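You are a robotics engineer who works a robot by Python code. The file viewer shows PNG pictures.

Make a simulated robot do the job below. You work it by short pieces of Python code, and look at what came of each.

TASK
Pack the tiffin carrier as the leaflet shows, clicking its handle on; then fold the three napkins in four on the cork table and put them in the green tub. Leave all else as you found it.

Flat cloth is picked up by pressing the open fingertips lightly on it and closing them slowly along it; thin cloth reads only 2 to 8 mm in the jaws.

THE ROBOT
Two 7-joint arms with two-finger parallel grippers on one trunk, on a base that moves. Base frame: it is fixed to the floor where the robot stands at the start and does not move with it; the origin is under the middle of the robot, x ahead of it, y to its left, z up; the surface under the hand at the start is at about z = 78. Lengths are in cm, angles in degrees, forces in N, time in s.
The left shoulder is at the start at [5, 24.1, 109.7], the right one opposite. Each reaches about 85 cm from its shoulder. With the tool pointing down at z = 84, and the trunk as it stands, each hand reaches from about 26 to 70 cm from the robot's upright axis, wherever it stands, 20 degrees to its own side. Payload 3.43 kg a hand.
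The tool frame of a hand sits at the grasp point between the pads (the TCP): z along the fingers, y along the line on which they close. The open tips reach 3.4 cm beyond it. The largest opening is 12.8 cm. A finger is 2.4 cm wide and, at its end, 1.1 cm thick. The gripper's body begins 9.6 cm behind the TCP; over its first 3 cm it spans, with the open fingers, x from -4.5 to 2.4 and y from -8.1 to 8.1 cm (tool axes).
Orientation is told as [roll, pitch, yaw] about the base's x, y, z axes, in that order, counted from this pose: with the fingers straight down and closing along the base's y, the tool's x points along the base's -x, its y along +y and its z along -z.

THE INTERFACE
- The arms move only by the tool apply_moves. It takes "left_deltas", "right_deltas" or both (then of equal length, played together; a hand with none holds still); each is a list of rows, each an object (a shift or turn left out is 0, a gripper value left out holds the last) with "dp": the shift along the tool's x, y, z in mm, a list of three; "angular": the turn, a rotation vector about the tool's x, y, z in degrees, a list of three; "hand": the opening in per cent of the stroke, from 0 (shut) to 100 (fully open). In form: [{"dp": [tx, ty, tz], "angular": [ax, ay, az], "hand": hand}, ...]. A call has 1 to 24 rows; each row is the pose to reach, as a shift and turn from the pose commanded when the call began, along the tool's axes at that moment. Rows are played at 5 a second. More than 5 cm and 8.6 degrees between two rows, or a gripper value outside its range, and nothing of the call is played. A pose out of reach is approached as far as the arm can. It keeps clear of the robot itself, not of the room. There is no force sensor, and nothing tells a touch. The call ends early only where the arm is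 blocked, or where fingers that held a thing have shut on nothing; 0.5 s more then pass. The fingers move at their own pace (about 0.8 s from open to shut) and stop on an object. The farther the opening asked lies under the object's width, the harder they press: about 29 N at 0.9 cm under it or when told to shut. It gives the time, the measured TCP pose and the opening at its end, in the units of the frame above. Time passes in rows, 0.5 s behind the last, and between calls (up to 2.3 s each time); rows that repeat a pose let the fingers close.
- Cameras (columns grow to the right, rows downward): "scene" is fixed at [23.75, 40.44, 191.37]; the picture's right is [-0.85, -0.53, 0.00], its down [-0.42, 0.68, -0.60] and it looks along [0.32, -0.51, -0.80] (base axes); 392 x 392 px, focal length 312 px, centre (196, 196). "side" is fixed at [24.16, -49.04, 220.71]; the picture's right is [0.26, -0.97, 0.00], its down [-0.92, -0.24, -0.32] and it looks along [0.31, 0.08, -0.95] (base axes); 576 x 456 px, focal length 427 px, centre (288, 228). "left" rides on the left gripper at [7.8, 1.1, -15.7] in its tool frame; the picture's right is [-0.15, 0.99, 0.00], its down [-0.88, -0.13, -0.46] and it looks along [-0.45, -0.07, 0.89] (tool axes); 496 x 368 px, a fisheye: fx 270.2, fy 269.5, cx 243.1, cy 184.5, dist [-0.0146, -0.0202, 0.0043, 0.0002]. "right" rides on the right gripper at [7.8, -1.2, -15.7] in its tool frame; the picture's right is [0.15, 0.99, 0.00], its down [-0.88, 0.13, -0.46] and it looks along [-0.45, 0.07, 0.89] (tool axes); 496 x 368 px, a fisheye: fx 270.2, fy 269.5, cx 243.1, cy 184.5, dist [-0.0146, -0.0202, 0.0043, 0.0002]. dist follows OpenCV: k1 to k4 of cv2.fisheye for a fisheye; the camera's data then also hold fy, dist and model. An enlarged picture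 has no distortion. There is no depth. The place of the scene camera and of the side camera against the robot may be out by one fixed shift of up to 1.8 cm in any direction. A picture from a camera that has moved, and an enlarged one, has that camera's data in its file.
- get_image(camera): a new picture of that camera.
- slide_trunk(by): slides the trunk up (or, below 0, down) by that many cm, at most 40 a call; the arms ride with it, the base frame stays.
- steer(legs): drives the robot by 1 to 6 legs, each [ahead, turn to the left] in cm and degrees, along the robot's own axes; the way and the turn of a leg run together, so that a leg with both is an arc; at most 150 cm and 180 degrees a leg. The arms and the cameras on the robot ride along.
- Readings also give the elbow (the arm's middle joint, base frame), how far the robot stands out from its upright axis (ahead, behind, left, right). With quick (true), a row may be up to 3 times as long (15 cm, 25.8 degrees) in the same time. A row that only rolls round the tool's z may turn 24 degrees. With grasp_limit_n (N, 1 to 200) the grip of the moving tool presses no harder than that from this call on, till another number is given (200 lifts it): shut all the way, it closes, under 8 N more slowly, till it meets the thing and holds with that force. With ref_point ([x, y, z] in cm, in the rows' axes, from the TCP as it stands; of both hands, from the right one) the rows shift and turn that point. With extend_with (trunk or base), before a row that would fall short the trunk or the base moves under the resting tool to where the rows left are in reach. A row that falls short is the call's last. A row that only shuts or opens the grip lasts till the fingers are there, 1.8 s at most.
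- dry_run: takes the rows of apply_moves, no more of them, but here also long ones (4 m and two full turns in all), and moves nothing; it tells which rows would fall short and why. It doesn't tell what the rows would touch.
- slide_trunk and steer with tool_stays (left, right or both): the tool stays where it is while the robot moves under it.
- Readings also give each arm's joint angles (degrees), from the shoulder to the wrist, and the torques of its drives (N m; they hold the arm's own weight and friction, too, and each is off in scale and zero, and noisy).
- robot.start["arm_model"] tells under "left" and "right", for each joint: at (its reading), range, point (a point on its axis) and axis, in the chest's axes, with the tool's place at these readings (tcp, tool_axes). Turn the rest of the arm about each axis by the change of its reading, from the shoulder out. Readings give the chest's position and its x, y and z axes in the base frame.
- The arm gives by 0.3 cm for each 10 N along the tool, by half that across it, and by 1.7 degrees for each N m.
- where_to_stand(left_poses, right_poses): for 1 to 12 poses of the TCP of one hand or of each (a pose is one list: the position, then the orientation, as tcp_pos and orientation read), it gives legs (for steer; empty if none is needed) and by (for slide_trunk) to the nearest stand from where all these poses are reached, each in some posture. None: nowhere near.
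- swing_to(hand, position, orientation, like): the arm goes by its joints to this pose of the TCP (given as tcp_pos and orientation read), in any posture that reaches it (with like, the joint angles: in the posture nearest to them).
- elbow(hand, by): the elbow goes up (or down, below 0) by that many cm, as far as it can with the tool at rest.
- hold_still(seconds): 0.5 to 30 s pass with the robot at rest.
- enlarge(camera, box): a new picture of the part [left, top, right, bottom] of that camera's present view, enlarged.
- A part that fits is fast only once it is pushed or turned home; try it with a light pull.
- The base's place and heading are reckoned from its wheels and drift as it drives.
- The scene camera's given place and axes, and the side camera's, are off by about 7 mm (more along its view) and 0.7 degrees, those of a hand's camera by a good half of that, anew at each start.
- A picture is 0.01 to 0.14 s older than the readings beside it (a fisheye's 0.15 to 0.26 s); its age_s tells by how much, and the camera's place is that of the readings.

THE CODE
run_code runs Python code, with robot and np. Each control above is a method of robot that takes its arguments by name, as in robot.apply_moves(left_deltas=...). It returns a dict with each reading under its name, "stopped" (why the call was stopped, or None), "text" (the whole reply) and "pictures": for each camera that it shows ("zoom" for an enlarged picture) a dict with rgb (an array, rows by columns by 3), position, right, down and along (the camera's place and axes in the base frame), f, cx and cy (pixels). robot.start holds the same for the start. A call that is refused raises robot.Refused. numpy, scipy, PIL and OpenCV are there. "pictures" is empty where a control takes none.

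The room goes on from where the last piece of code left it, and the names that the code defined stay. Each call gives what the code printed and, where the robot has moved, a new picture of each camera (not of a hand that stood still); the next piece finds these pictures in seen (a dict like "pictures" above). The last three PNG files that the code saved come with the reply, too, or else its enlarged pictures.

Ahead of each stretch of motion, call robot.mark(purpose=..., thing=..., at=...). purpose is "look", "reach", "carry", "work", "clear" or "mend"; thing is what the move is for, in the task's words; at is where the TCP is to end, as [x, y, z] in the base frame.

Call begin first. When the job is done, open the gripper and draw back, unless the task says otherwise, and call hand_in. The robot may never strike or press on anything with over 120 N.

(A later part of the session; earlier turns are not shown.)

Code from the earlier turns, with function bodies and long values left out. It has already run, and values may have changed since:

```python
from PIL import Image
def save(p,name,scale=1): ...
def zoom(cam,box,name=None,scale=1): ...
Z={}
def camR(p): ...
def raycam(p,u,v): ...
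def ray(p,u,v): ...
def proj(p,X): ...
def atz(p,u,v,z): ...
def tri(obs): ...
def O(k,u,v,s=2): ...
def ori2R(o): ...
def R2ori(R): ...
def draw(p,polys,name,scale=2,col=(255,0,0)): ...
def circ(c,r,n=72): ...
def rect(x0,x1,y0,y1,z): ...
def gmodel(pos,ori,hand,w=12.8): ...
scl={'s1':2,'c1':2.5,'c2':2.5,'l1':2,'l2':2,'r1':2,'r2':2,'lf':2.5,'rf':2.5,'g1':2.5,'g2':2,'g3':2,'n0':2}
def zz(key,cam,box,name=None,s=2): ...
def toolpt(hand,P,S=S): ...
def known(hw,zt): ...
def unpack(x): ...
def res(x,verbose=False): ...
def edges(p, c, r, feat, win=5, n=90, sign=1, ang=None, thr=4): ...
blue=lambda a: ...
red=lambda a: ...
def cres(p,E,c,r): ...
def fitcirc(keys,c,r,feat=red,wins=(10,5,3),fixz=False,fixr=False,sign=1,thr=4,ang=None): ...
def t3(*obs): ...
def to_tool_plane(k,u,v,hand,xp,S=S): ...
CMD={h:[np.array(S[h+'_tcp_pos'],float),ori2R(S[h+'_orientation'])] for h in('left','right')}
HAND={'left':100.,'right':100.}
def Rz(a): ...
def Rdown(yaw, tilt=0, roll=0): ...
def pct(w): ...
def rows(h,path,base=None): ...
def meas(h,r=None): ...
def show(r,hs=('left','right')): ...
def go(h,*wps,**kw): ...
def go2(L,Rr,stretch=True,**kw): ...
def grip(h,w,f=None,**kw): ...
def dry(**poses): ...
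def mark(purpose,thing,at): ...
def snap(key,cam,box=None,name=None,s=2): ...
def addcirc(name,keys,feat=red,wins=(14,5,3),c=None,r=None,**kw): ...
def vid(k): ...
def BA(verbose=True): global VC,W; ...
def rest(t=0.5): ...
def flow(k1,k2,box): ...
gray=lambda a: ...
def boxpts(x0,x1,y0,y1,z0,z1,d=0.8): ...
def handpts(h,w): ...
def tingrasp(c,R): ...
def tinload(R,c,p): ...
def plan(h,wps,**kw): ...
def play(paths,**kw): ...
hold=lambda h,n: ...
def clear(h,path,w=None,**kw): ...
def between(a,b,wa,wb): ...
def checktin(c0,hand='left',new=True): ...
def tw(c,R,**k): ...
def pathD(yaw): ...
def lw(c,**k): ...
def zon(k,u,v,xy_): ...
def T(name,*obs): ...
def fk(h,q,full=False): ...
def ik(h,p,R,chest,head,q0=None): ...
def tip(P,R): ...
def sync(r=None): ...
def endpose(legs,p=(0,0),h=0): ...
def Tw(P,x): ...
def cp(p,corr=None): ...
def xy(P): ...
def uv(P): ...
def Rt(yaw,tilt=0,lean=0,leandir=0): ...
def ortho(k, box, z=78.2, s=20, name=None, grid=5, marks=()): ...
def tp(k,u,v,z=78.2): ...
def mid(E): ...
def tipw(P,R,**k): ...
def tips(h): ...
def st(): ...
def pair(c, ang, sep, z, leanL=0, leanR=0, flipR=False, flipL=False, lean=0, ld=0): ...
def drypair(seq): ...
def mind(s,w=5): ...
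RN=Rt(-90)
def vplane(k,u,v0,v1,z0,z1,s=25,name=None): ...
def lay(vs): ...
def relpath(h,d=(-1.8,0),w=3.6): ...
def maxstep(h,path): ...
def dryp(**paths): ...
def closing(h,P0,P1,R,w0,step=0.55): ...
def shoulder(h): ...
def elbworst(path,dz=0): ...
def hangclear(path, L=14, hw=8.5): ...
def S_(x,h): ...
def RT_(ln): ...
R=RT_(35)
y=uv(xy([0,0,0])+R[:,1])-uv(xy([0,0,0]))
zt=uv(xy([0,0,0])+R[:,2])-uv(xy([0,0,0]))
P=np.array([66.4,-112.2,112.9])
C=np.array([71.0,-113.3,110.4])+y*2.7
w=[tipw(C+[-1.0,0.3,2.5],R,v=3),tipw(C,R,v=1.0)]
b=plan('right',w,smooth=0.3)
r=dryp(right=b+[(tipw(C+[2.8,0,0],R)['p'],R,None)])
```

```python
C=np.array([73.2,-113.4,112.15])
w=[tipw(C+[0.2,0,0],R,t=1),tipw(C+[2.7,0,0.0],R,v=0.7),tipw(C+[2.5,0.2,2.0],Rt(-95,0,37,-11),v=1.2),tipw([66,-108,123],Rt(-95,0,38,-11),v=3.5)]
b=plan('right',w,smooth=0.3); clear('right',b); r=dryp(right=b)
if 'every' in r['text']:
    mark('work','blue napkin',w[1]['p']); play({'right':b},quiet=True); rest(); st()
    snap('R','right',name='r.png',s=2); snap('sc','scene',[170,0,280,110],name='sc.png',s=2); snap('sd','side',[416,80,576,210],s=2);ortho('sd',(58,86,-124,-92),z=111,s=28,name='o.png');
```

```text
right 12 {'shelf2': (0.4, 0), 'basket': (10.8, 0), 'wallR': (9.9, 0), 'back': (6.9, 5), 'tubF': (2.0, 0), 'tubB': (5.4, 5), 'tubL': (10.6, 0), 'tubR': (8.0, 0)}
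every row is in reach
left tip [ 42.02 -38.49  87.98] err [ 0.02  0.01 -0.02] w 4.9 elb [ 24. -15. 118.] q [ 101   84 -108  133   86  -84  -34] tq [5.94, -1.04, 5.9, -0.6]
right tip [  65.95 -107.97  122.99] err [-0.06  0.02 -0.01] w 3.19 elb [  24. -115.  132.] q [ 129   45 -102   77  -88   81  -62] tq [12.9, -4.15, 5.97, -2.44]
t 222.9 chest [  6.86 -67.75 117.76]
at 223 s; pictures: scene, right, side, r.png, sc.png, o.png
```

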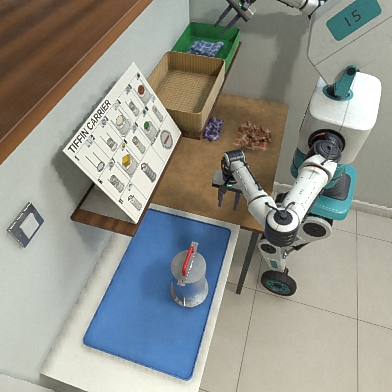

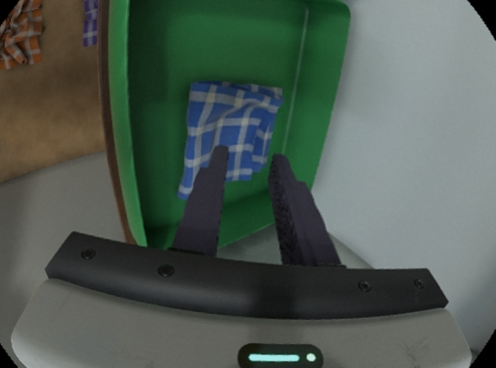

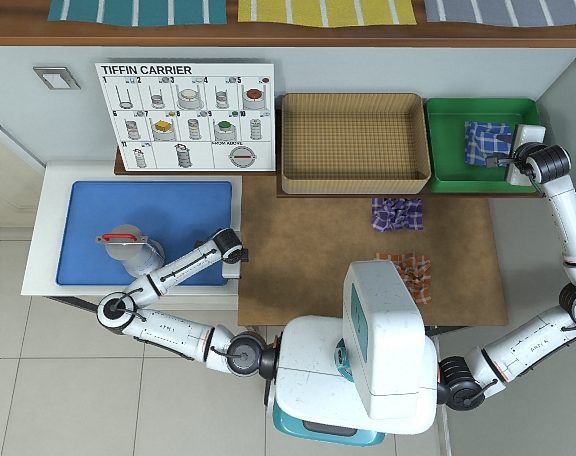

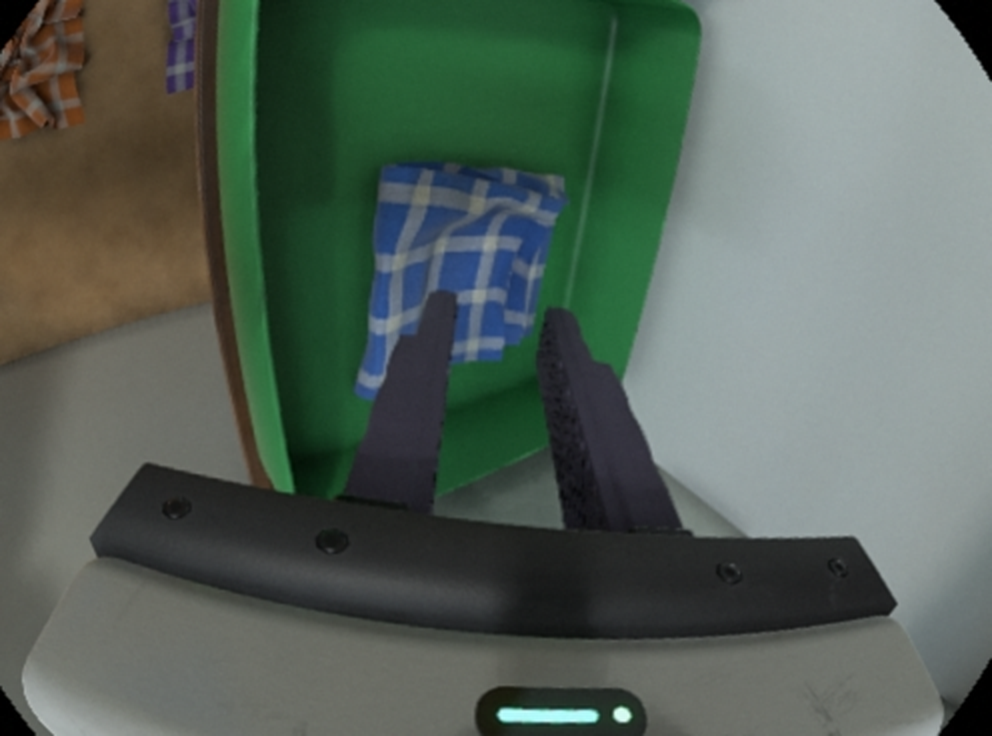

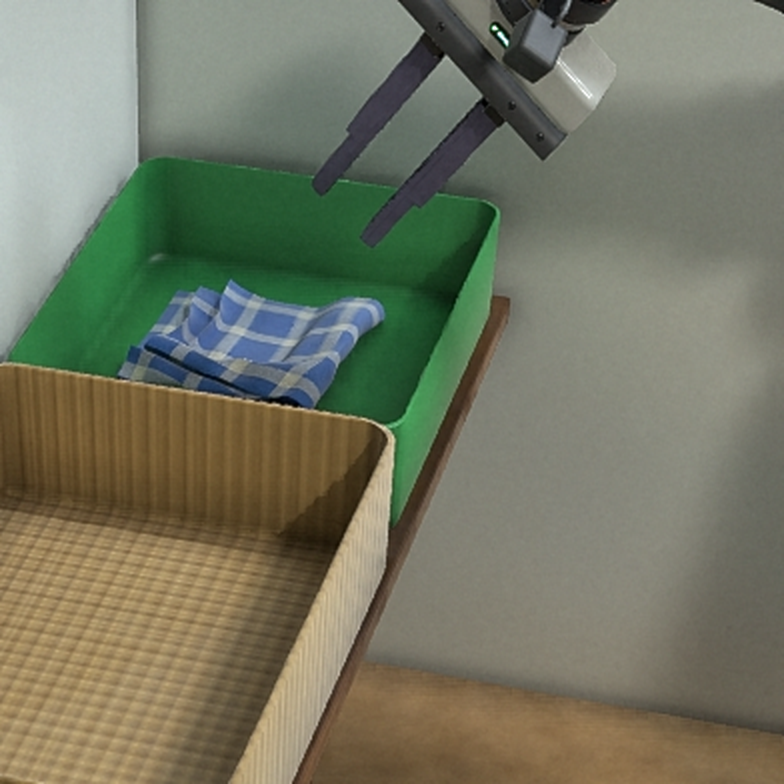

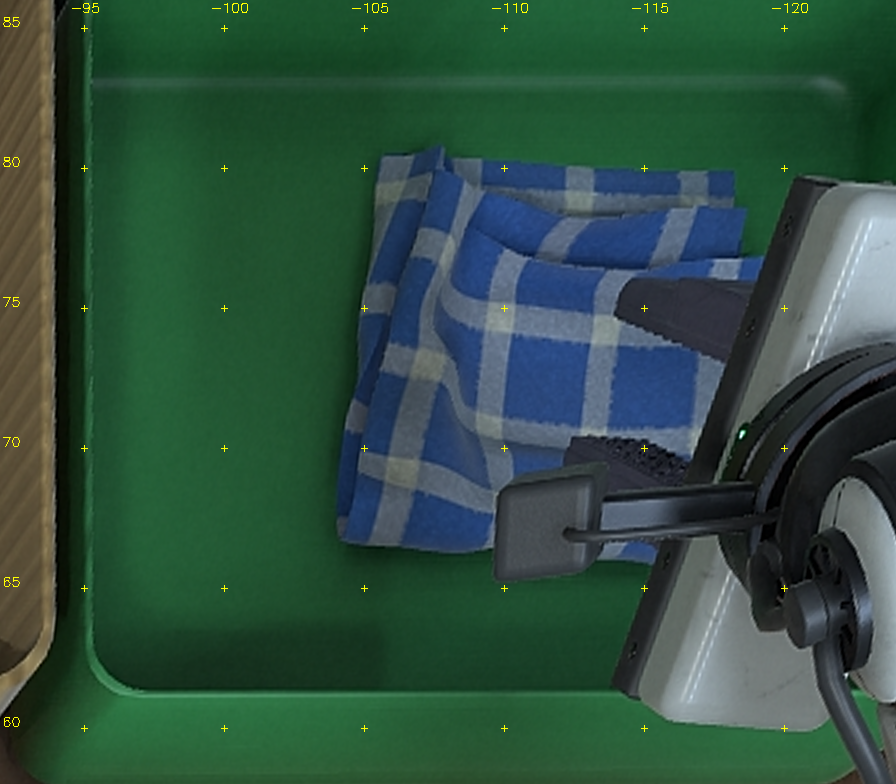

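```python
snap('sc','scene',[195,105,285,165],name='sc.png',s=3); snap('sd','side',[350,185,460,315],s=2); ortho('sd',(28,70,-108,-78),s=24,name='o.png'); ortho('sc',(28,70,-108,-78),s=24,name='o2.png');
```

```text
at 223 s; pictures: sc.png, o.png, o2.png
```

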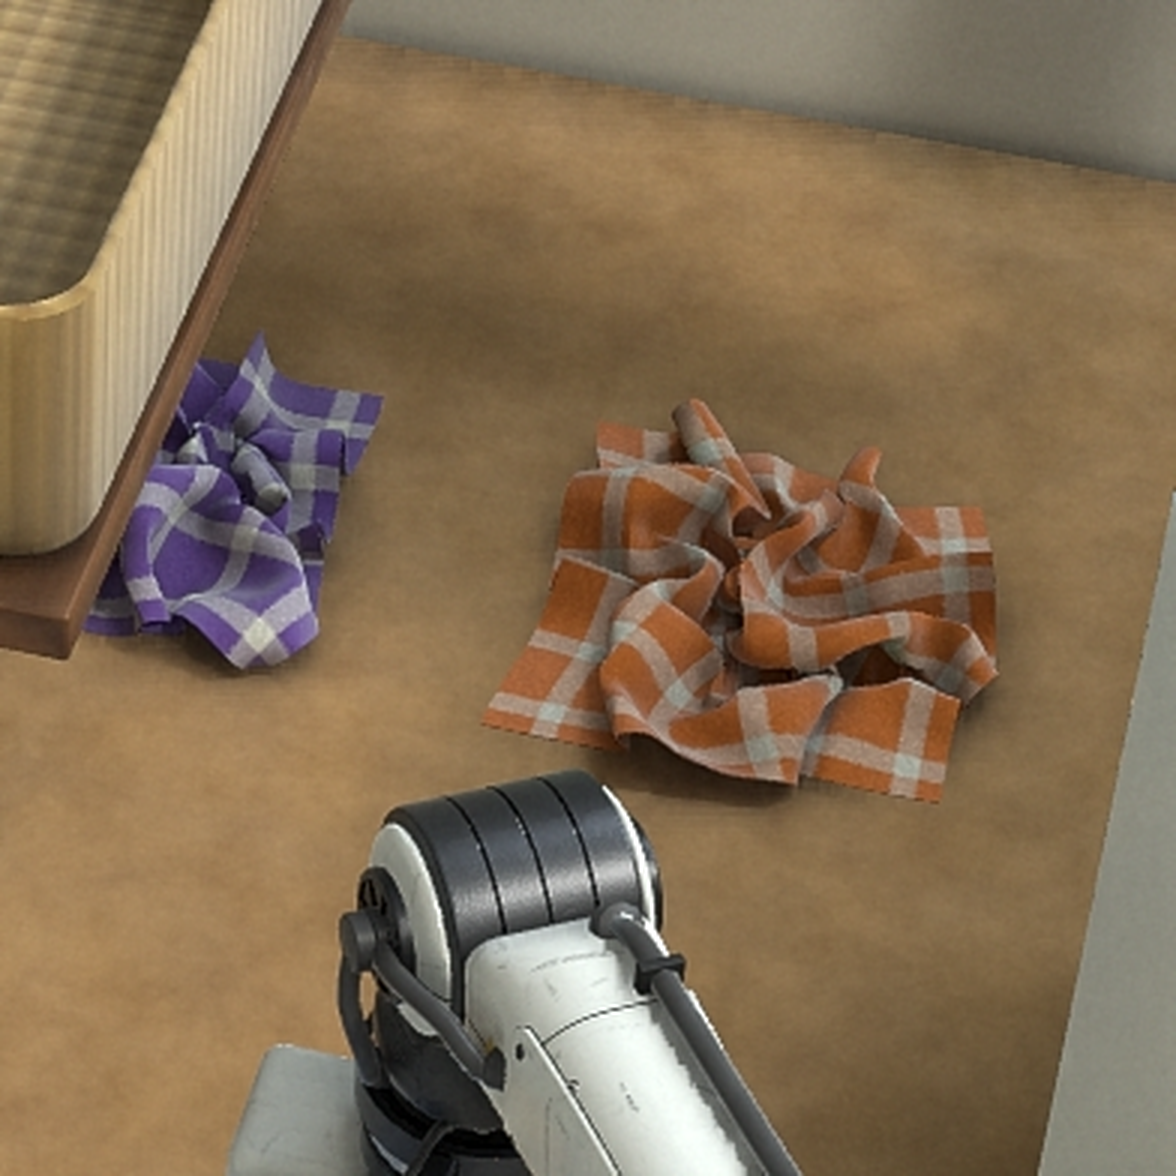

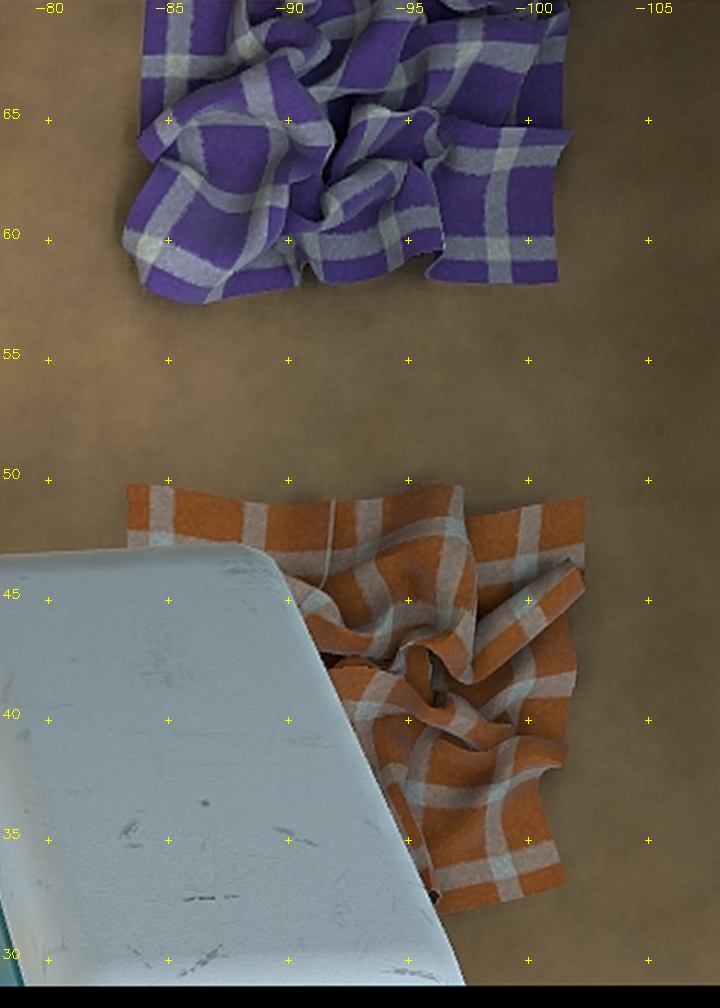

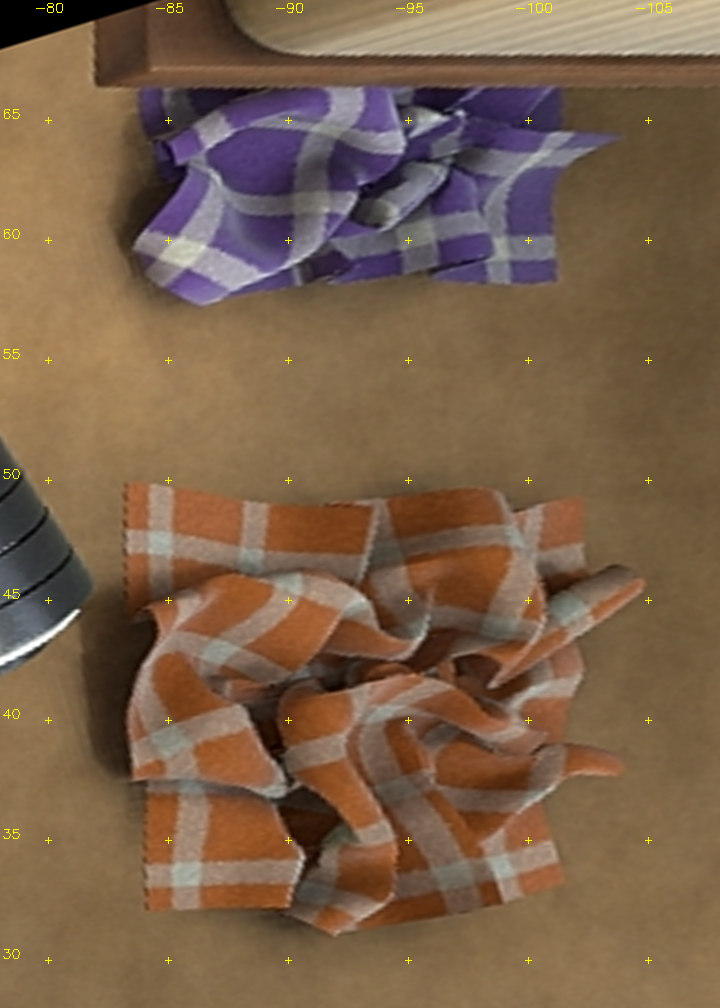

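```python
RLo=Rt(-90,4)
Rw=[tipw([54,-101,123],Rt(-93,0,24,-8)),tipw([48,-97,112],Rt(-90,0,8,0)),tipw([48,-99,96],Rt(-90,0,2,0)),tipw([49.2,-101.3,82.5],RN,w=3.2)]
Lw=[tipw([45,-55,88],RLo),tipw([48,-72,86.5],RLo),tipw([49.2,-84.3,82.5],RLo,w=3.2)]
b=plan('right',Rw); a=plan('left',Lw,n=len(b))
clear('left',a);clear('right',b);between(a,b,3.2,3.2);elbworst(b);maxstep('right',b);r=dryp(left=a,right=b)
```

```text
left 14 {'shelf2': (2.2, 13), 'basket': (2.5, 13), 'tubF': (7.2, 13), 'tubL': (7.1, 13)}
right 14 {'shelf2': (2.2, 13), 'basket': (5.8, 7), 'tubF': (2.9, 13), 'tubL': (5.3, 8)}
hands [53. 48. 43. 39. 33. 28. 23. 19. 15. 11.  8.  6.  4.  3.]
reach/elbow worst v [(50, -116), (48, -116), (47, -116), (45, -116), (44, -117), (42, -117), (41, -118), (40, -118), (39, -119), (39, -119), (40, -119), (41, -119), (42, -119), (42, -119)]
right max step cm/deg/offaxis [4.4 5.8 5.7]
every row is in reach
at 223 s; pictures: scene, side
```

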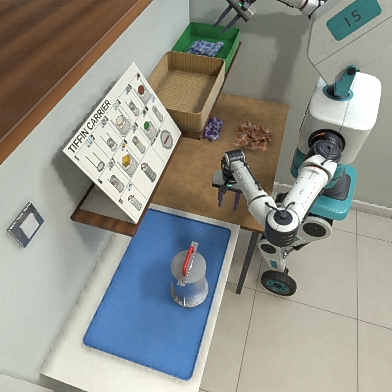

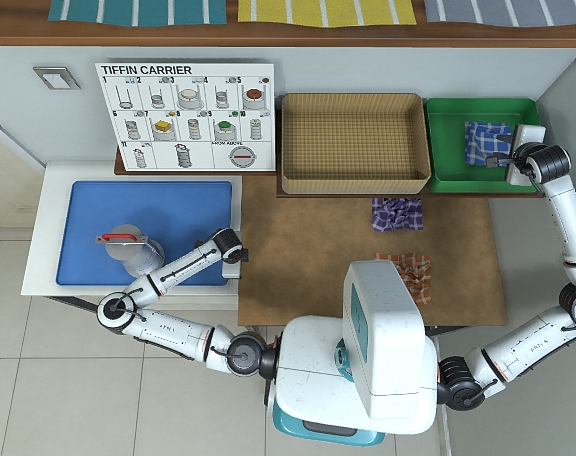

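```python
mark('reach','orange napkin',tipw([48.3,-101.3,78],RN)['p'])
play({'left':a,'right':b},quiet=True); rest(); st()
snap('R','right',name='r.png',s=2); snap('L','left',name='l.png',s=2)
o1=ortho('L',(40,54,-92,-78),s=36);o2=ortho('R',(40,54,-107,-93),s=36); Image.fromarray(np.hstack([o1,o2])).save('o.png')
```

```text
left tip [ 49.17 -84.28  82.48] err [-0.03  0.02 -0.02] w 3.31 elb [ 45. -53. 116.] q [  87   -6 -103   72   92  -74   -5] tq [14.58, 0.75, 6.8, -0.83]
right tip [  49.22 -101.23   82.46] err [-0.    0.07 -0.04] w 3.19 elb [  26. -118.  120.] q [ 100   50 -118  100  -87   68  -50] tq [13.15, -1.05, 6.62, -0.62]
t 226.6 chest [  6.87 -67.74 117.74]
at 227 s; pictures: scene, right, left, side, r.png, l.png, o.png
```

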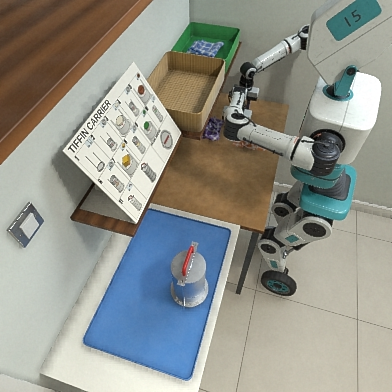

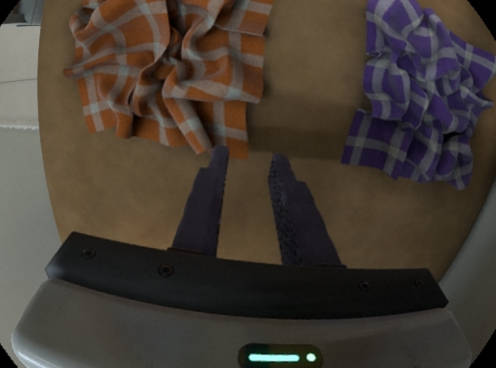

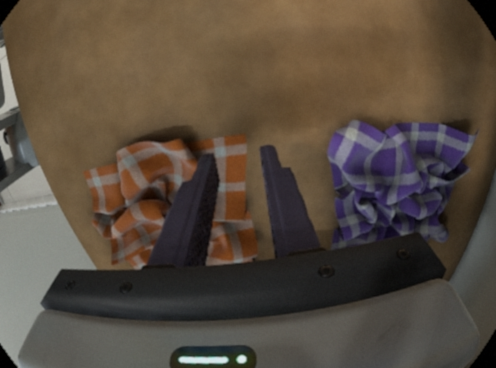

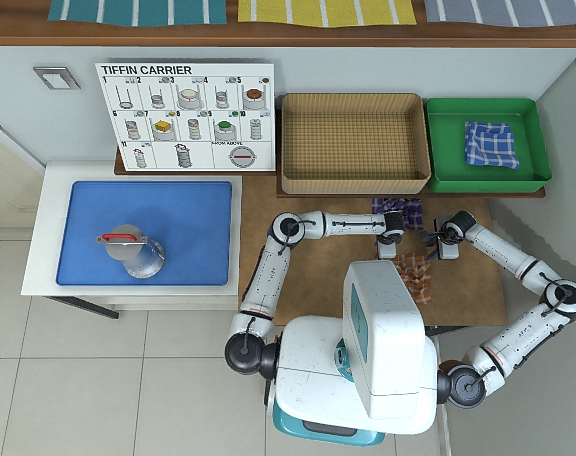

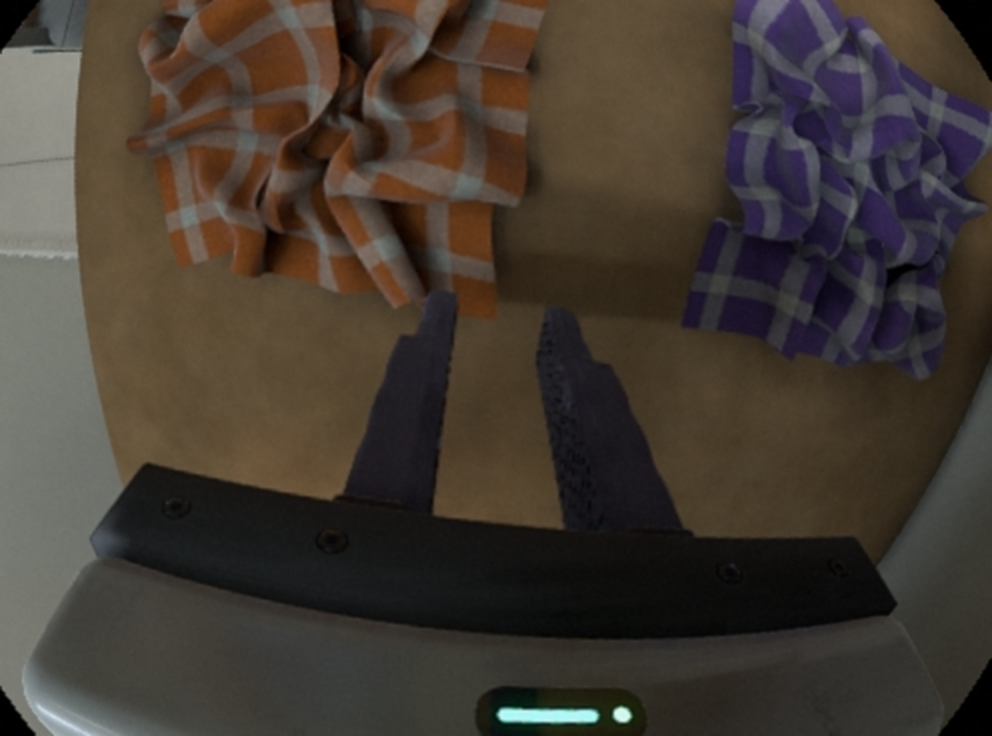

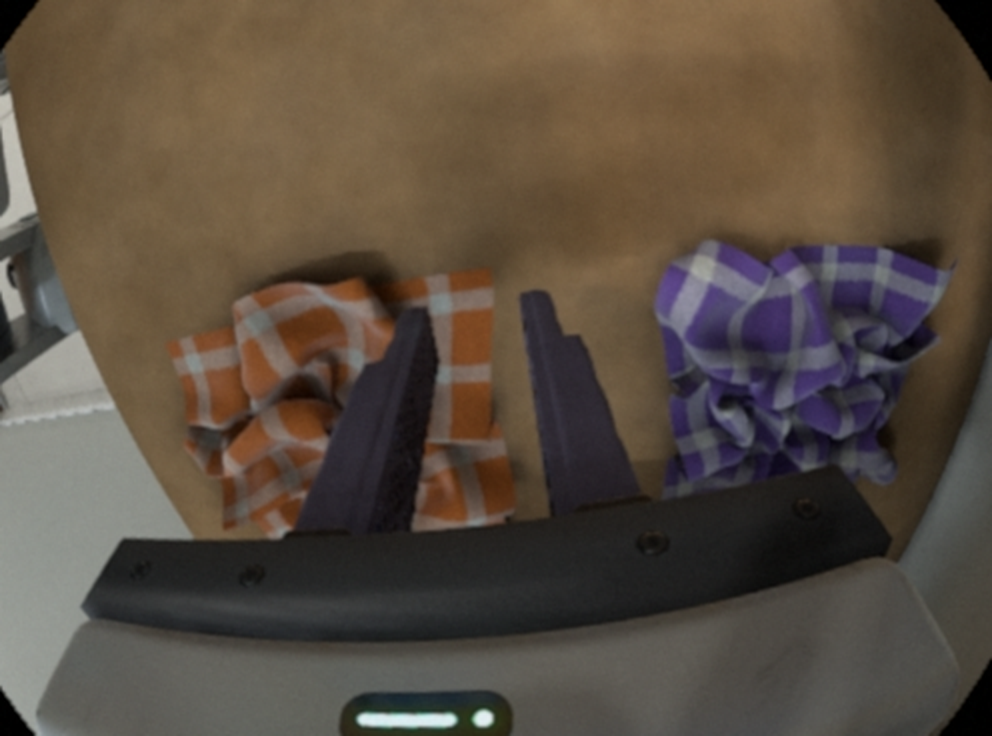

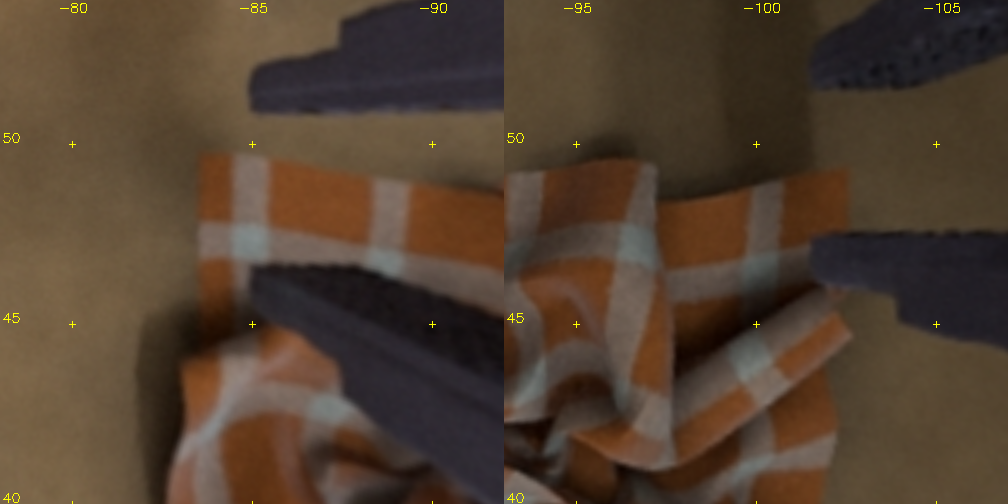

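```python
Z['Lp']=Z['L'];scl['Lp']=2;Z['Rp']=Z['R'];scl['Rp']=2
snap('Lpz','left',[310,100,490,260],name='lz.png',s=2); snap('Rpz','right',[320,0,496,200],name='rz.png',s=2)
PL=[48.7,-84.6,78.03];PR=[48.4,-101.45,77.98]
a=plan('left',[tipw([49.0,-84.6,79.3],RLo,v=1.5),tipw(PL,RLo,v=0.7)]); b=plan('right',[tipw([49.1,-101.45,79.3],RN,v=1.5),tipw(PR,RN,v=0.7)],n=len(a)); a=plan('left',[tipw([49.0,-84.6,79.3],RLo,v=1.5),tipw(PL,RLo,v=0.7)],n=len(b))
ca=closing('left',PL,PL,RLo,3.2);cb=closing('right',PR,PR,RN,3.2)
play({'left':a+[a[-1]]+ca,'right':b+[b[-1]]+cb},quiet=True,grasp_limit_n=15); rest(); st()
snap('R','right',[170,70,330,210],s=1); snap('L','left',[160,70,320,210],s=1)
Image.fromarray(np.hstack([Z['L']['rgb'],Z['R']['rgb']])).save('o.png')
```

```text
left tip [ 48.62 -84.68  78.25] err [-0.06 -0.09  0.22] w 0.23 elb [ 44. -54. 114.] q [  84   -7 -106   69   90  -69   -5] tq [12.9, 0.29, 5.04, -1.39]
right tip [  48.38 -101.38   78.15] err [-0.05  0.06  0.17] w 0.0 elb [  27. -117.  119.] q [  95   50 -121   99  -91   63  -49] tq [11.58, -1.48, 5.4, -0.34]
t 235.3 chest [  6.79 -67.71 117.83]
at 235 s; pictures: scene, right, left, side, lz.png, rz.png, o.png
```

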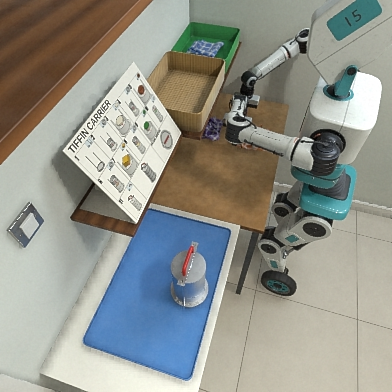

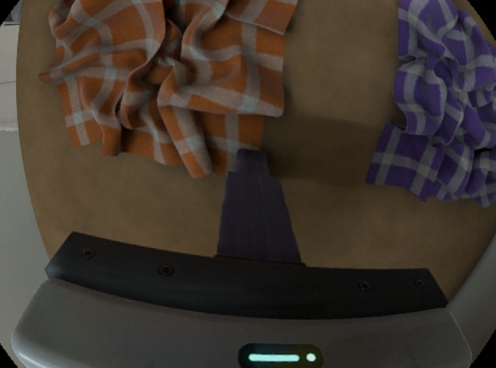

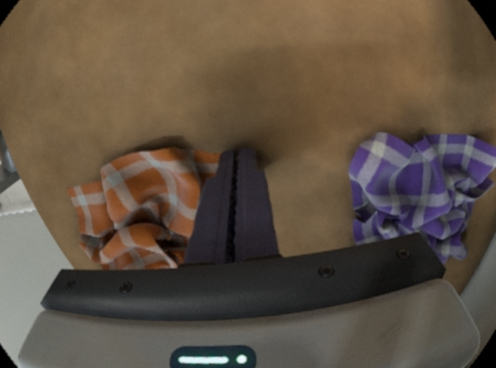

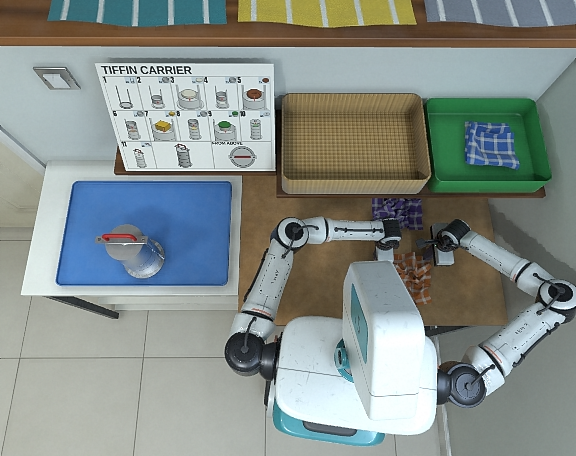

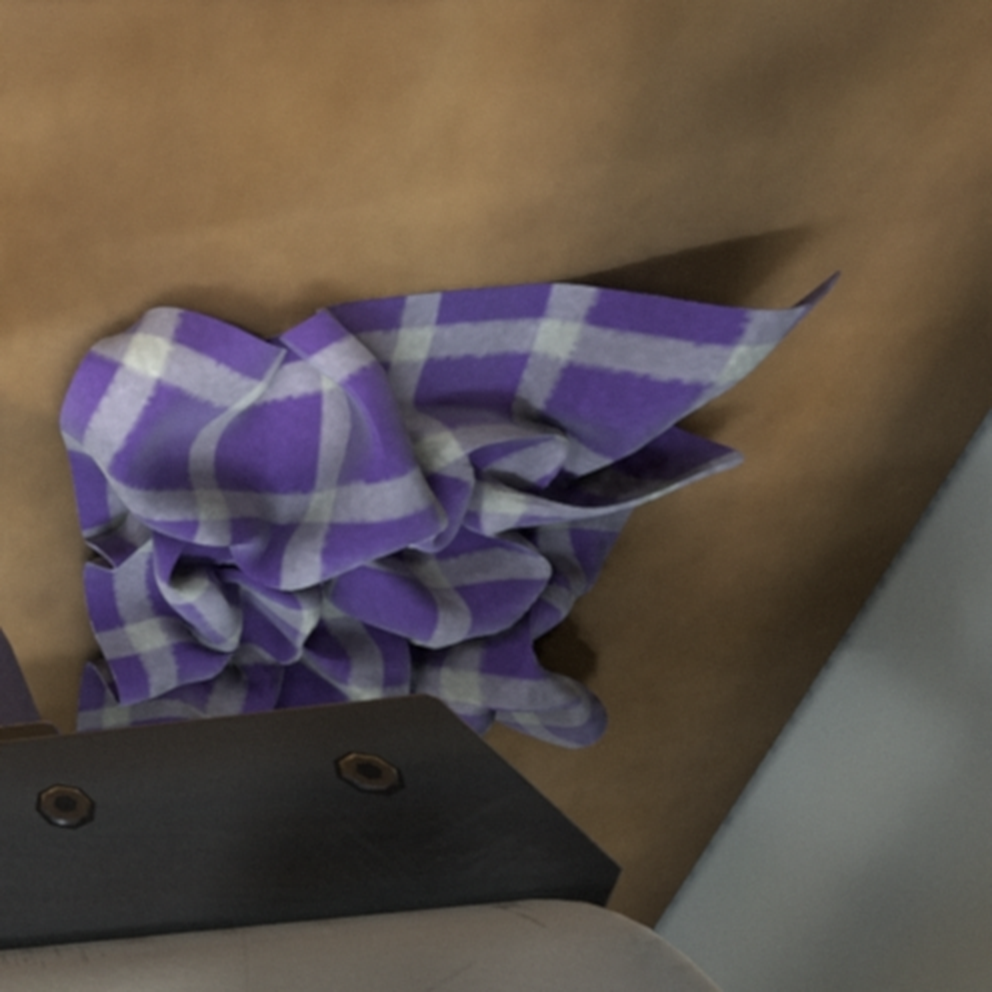

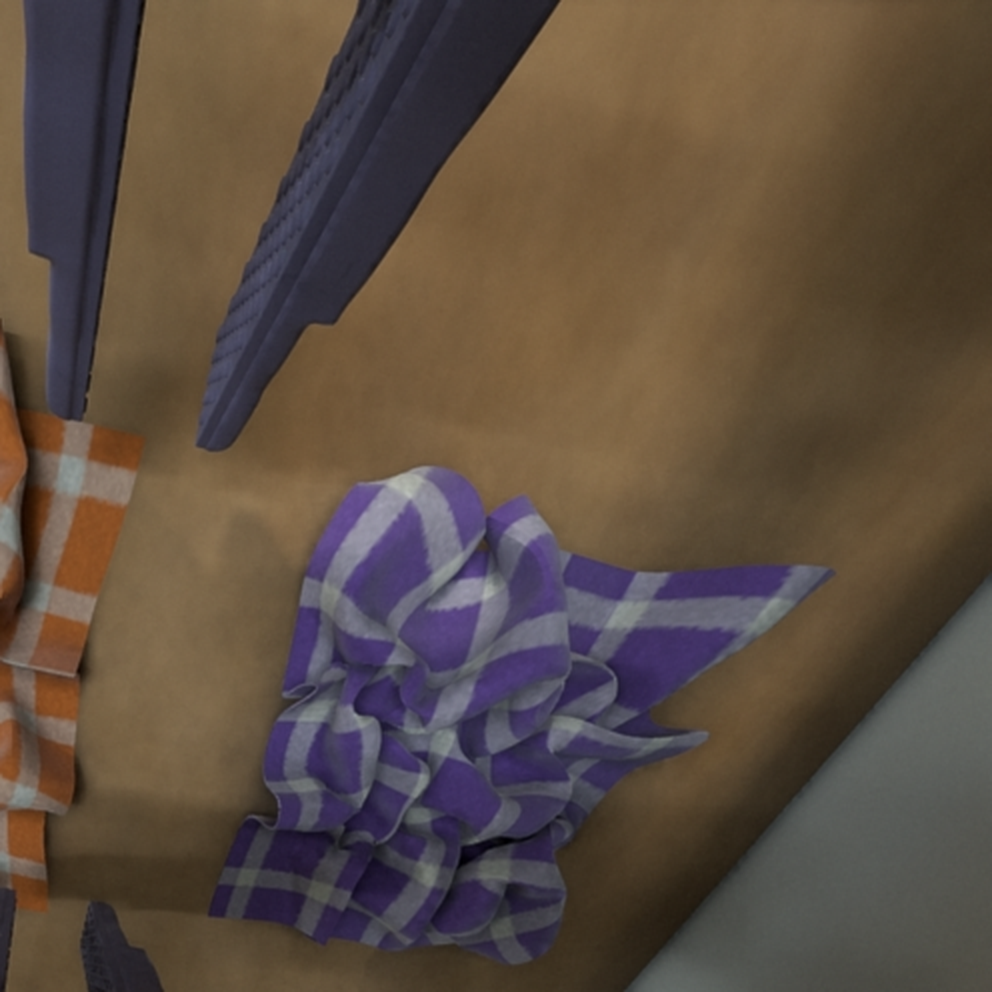

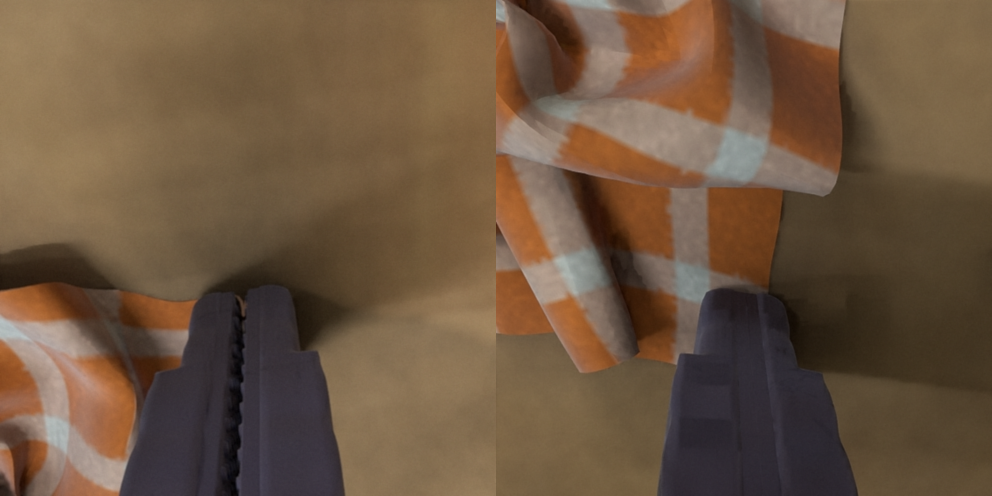

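```python
snap('R','right',[200,110,300,200],name='r.png',s=2)
snap('R2','right',[150,60,330,220],s=2)
o2=ortho('R2',(42,54,-106,-94),s=60,name='o.png',grid=1)
snap('sd','side',[415,235,455,270],name='sd.png',s=2);
```

```text
at 235 s; pictures: r.png, o.png, sd.png
```

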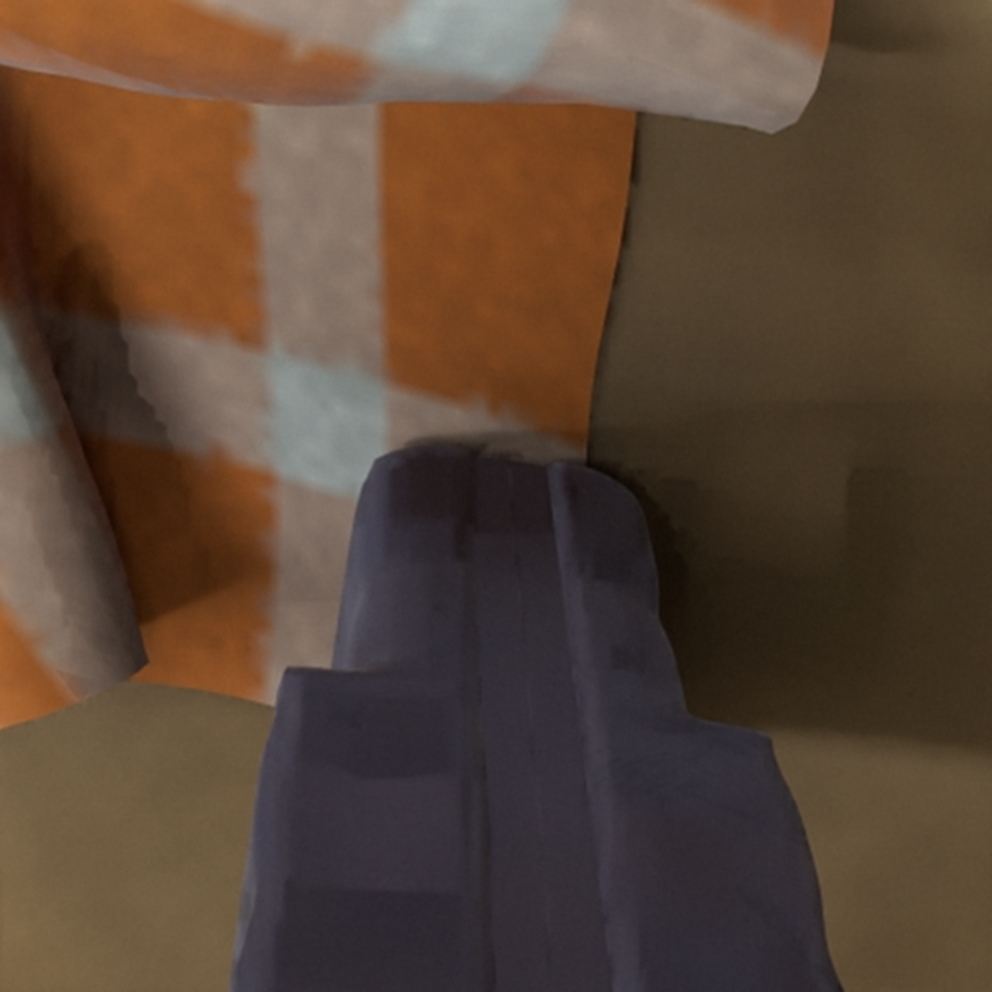

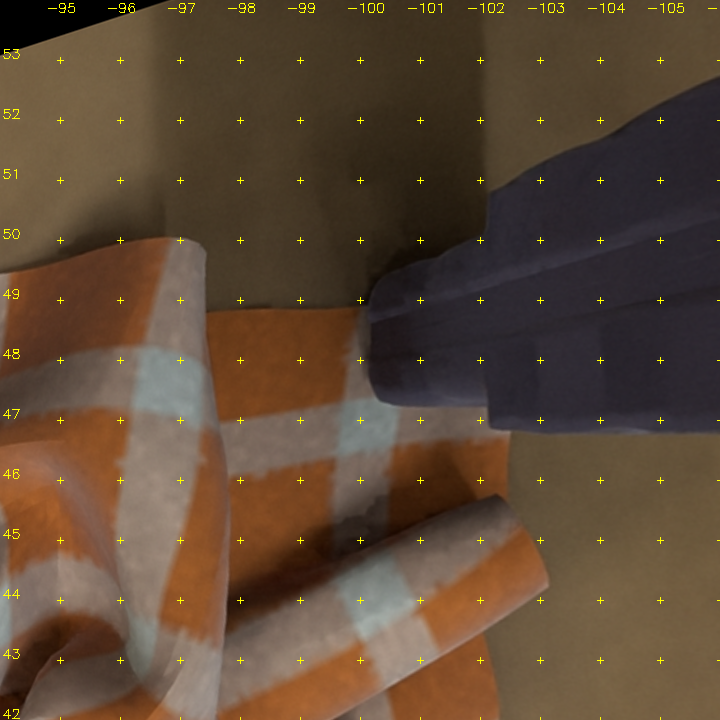

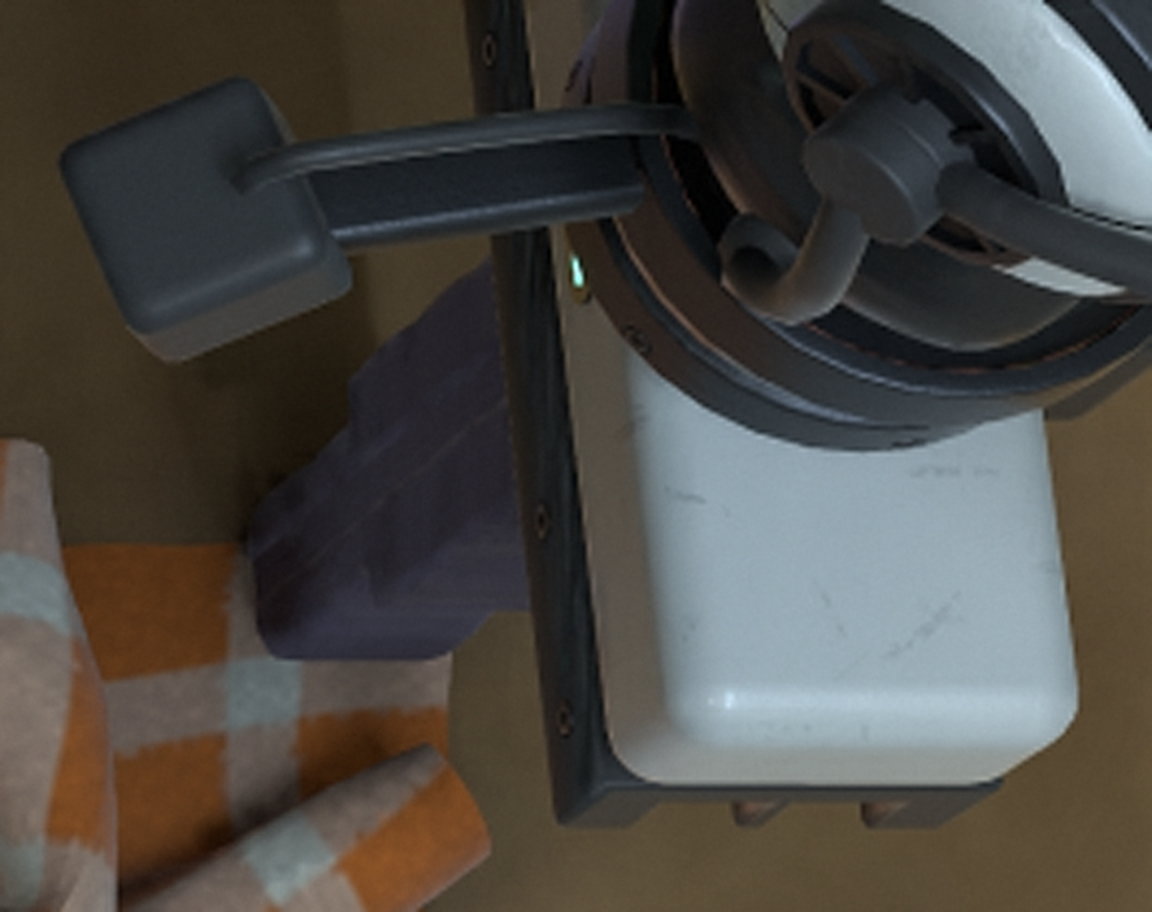

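```python
R1=Rt(-90,0,5,0)
b=plan('right',[tipw([51.4,-101.45,78.08],R1,v=0.7)],ease=(1,1))
b=[(p,Q,0) for p,Q,g in b]
b+=plan('right',[tipw([51.2,-101.45,79.3],Rt(-90,0,4,0),v=1.2),tipw([50.3,-101.45,81],Rt(-90,0,1,0),v=1.2,w=5)],start=b[-1],ease=(0.5,1.5))
print([round(g) for _,_,g in b]); clear('right',b); between([CMD['left']+[0]],b,0,5); r=dryp(right=b)
if 'every' in r['text']:
    mark('mend','orange napkin',b[-1][0]); play({'right':b},quiet=True); rest(); st()
    snap('R2','right',[150,60,330,220],name='r.png',s=2); o2=ortho('R2',(42,56,-106,-94),s=50,name='o.png',grid=1)
```

```text
[0, 0, 0, 0, 0, 0, 12, 32, 39]
right 9 {'shelf2': (1.6, 8), 'basket': (7.0, 8), 'tubF': (2.6, 8), 'tubL': (6.2, 8)}
hands [3. 3. 3. 3. 3. 3. 3. 3. 3.]
every row is in reach
left tip [ 48.62 -84.68  78.25] err [-0.06 -0.09  0.22] w 0.23 elb [ 44. -54. 114.] q [  84   -7 -106   69   90  -69   -5] tq [12.73, 0.22, 5.05, -1.55]
right tip [  50.26 -101.4    80.97] err [-0.06  0.02 -0.03] w 5.02 elb [  27. -117.  120.] q [  97   49 -118   97  -88   66  -51] tq [12.2, -1.99, 5.8, -0.55]
t 237.9 chest [  6.83 -67.73 117.83]
at 238 s; pictures: scene, right, side, r.png, o.png
```

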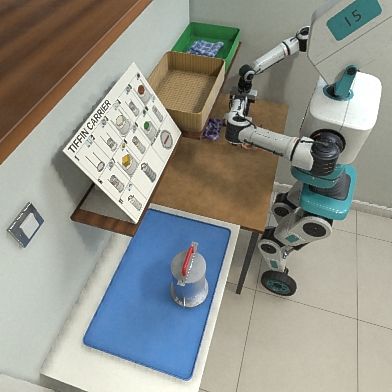

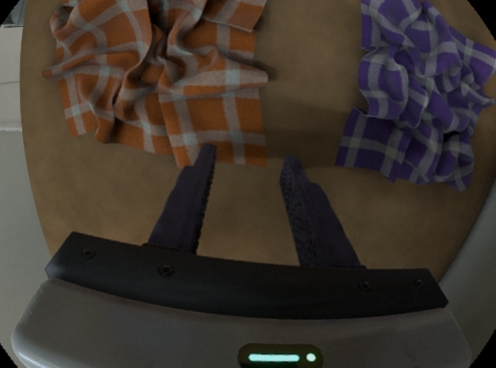

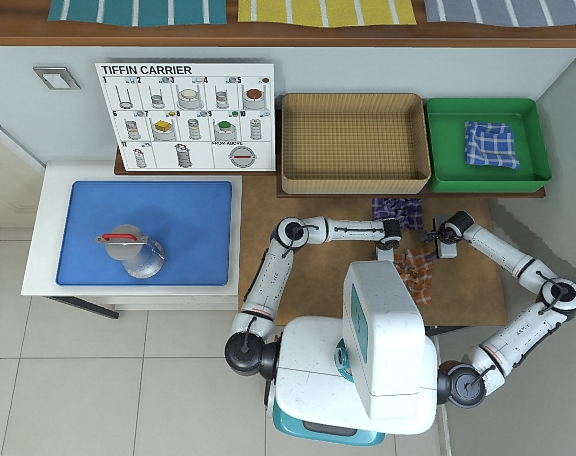

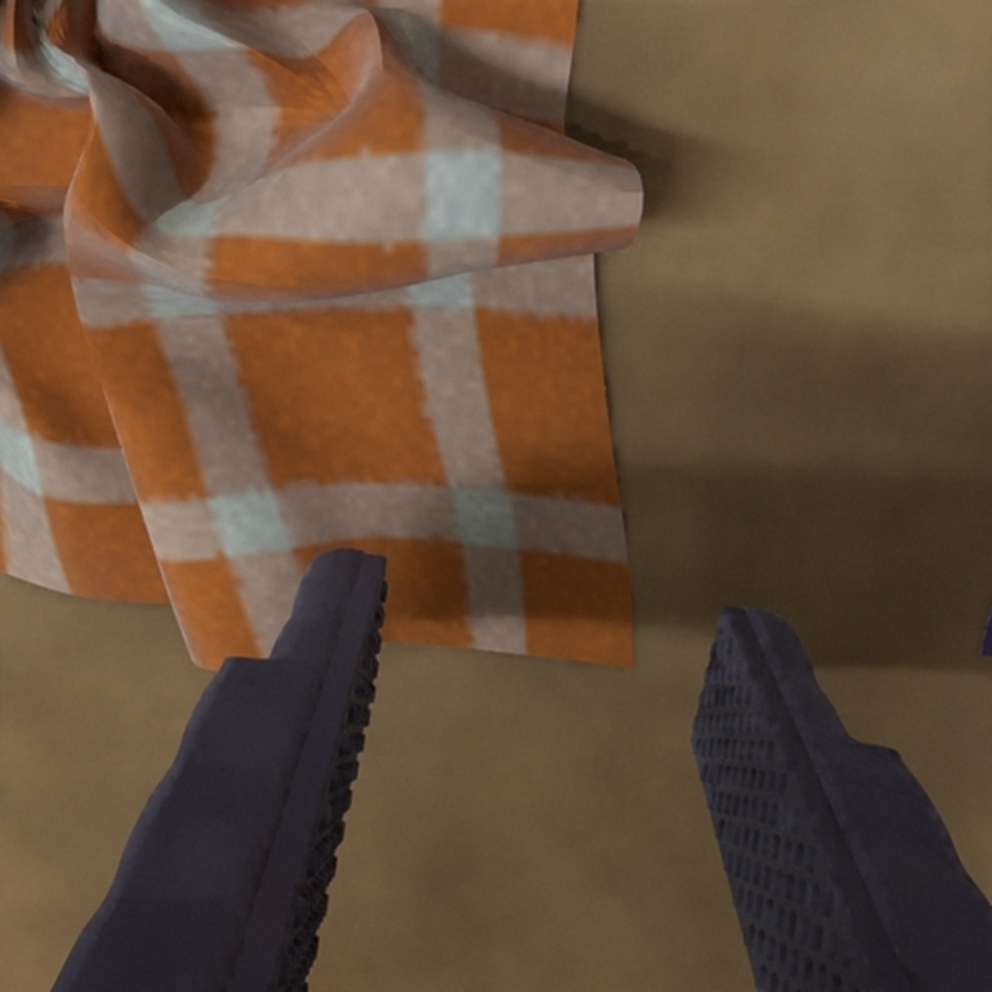

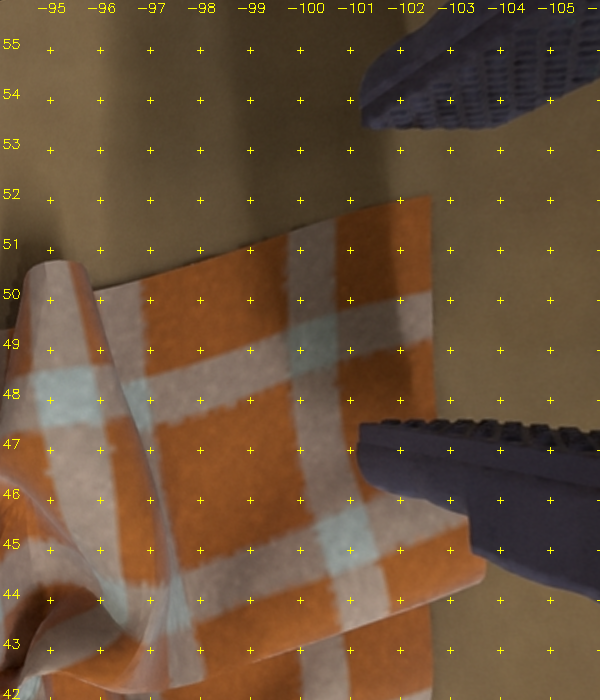

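```python
PR=[49.8,-101.55,77.93]
b=plan('right',[tipw([49.8,-101.55,79.2],RN,v=1.5),tipw(PR,RN,v=0.8)])
cb=closing('right',PR,PR,RN,5.0)
mark('reach','orange napkin',cb[-1][0])
play({'right':b+[b[-1]]+cb},quiet=True,grasp_limit_n=15); st()
snap('R2','right',[150,60,330,220],name='r.png',s=2);
```

```text
left tip [ 48.62 -84.68  78.25] err [-0.06 -0.09  0.22] w 0.23 elb [ 44. -54. 114.] q [  84   -7 -106   69   90  -69   -5] tq [12.72, 0.18, 5.1, -1.38]
right tip [  49.82 -101.48   78.14] err [0.   0.07 0.21] w 0.23 elb [  28. -117.  119.] q [  95   48 -120   95  -89   63  -51] tq [11.49, -1.1, 4.82, 0.18]
t 242.9 chest [  6.8  -67.71 117.74]
at 243 s; pictures: scene, right, side, r.png
```

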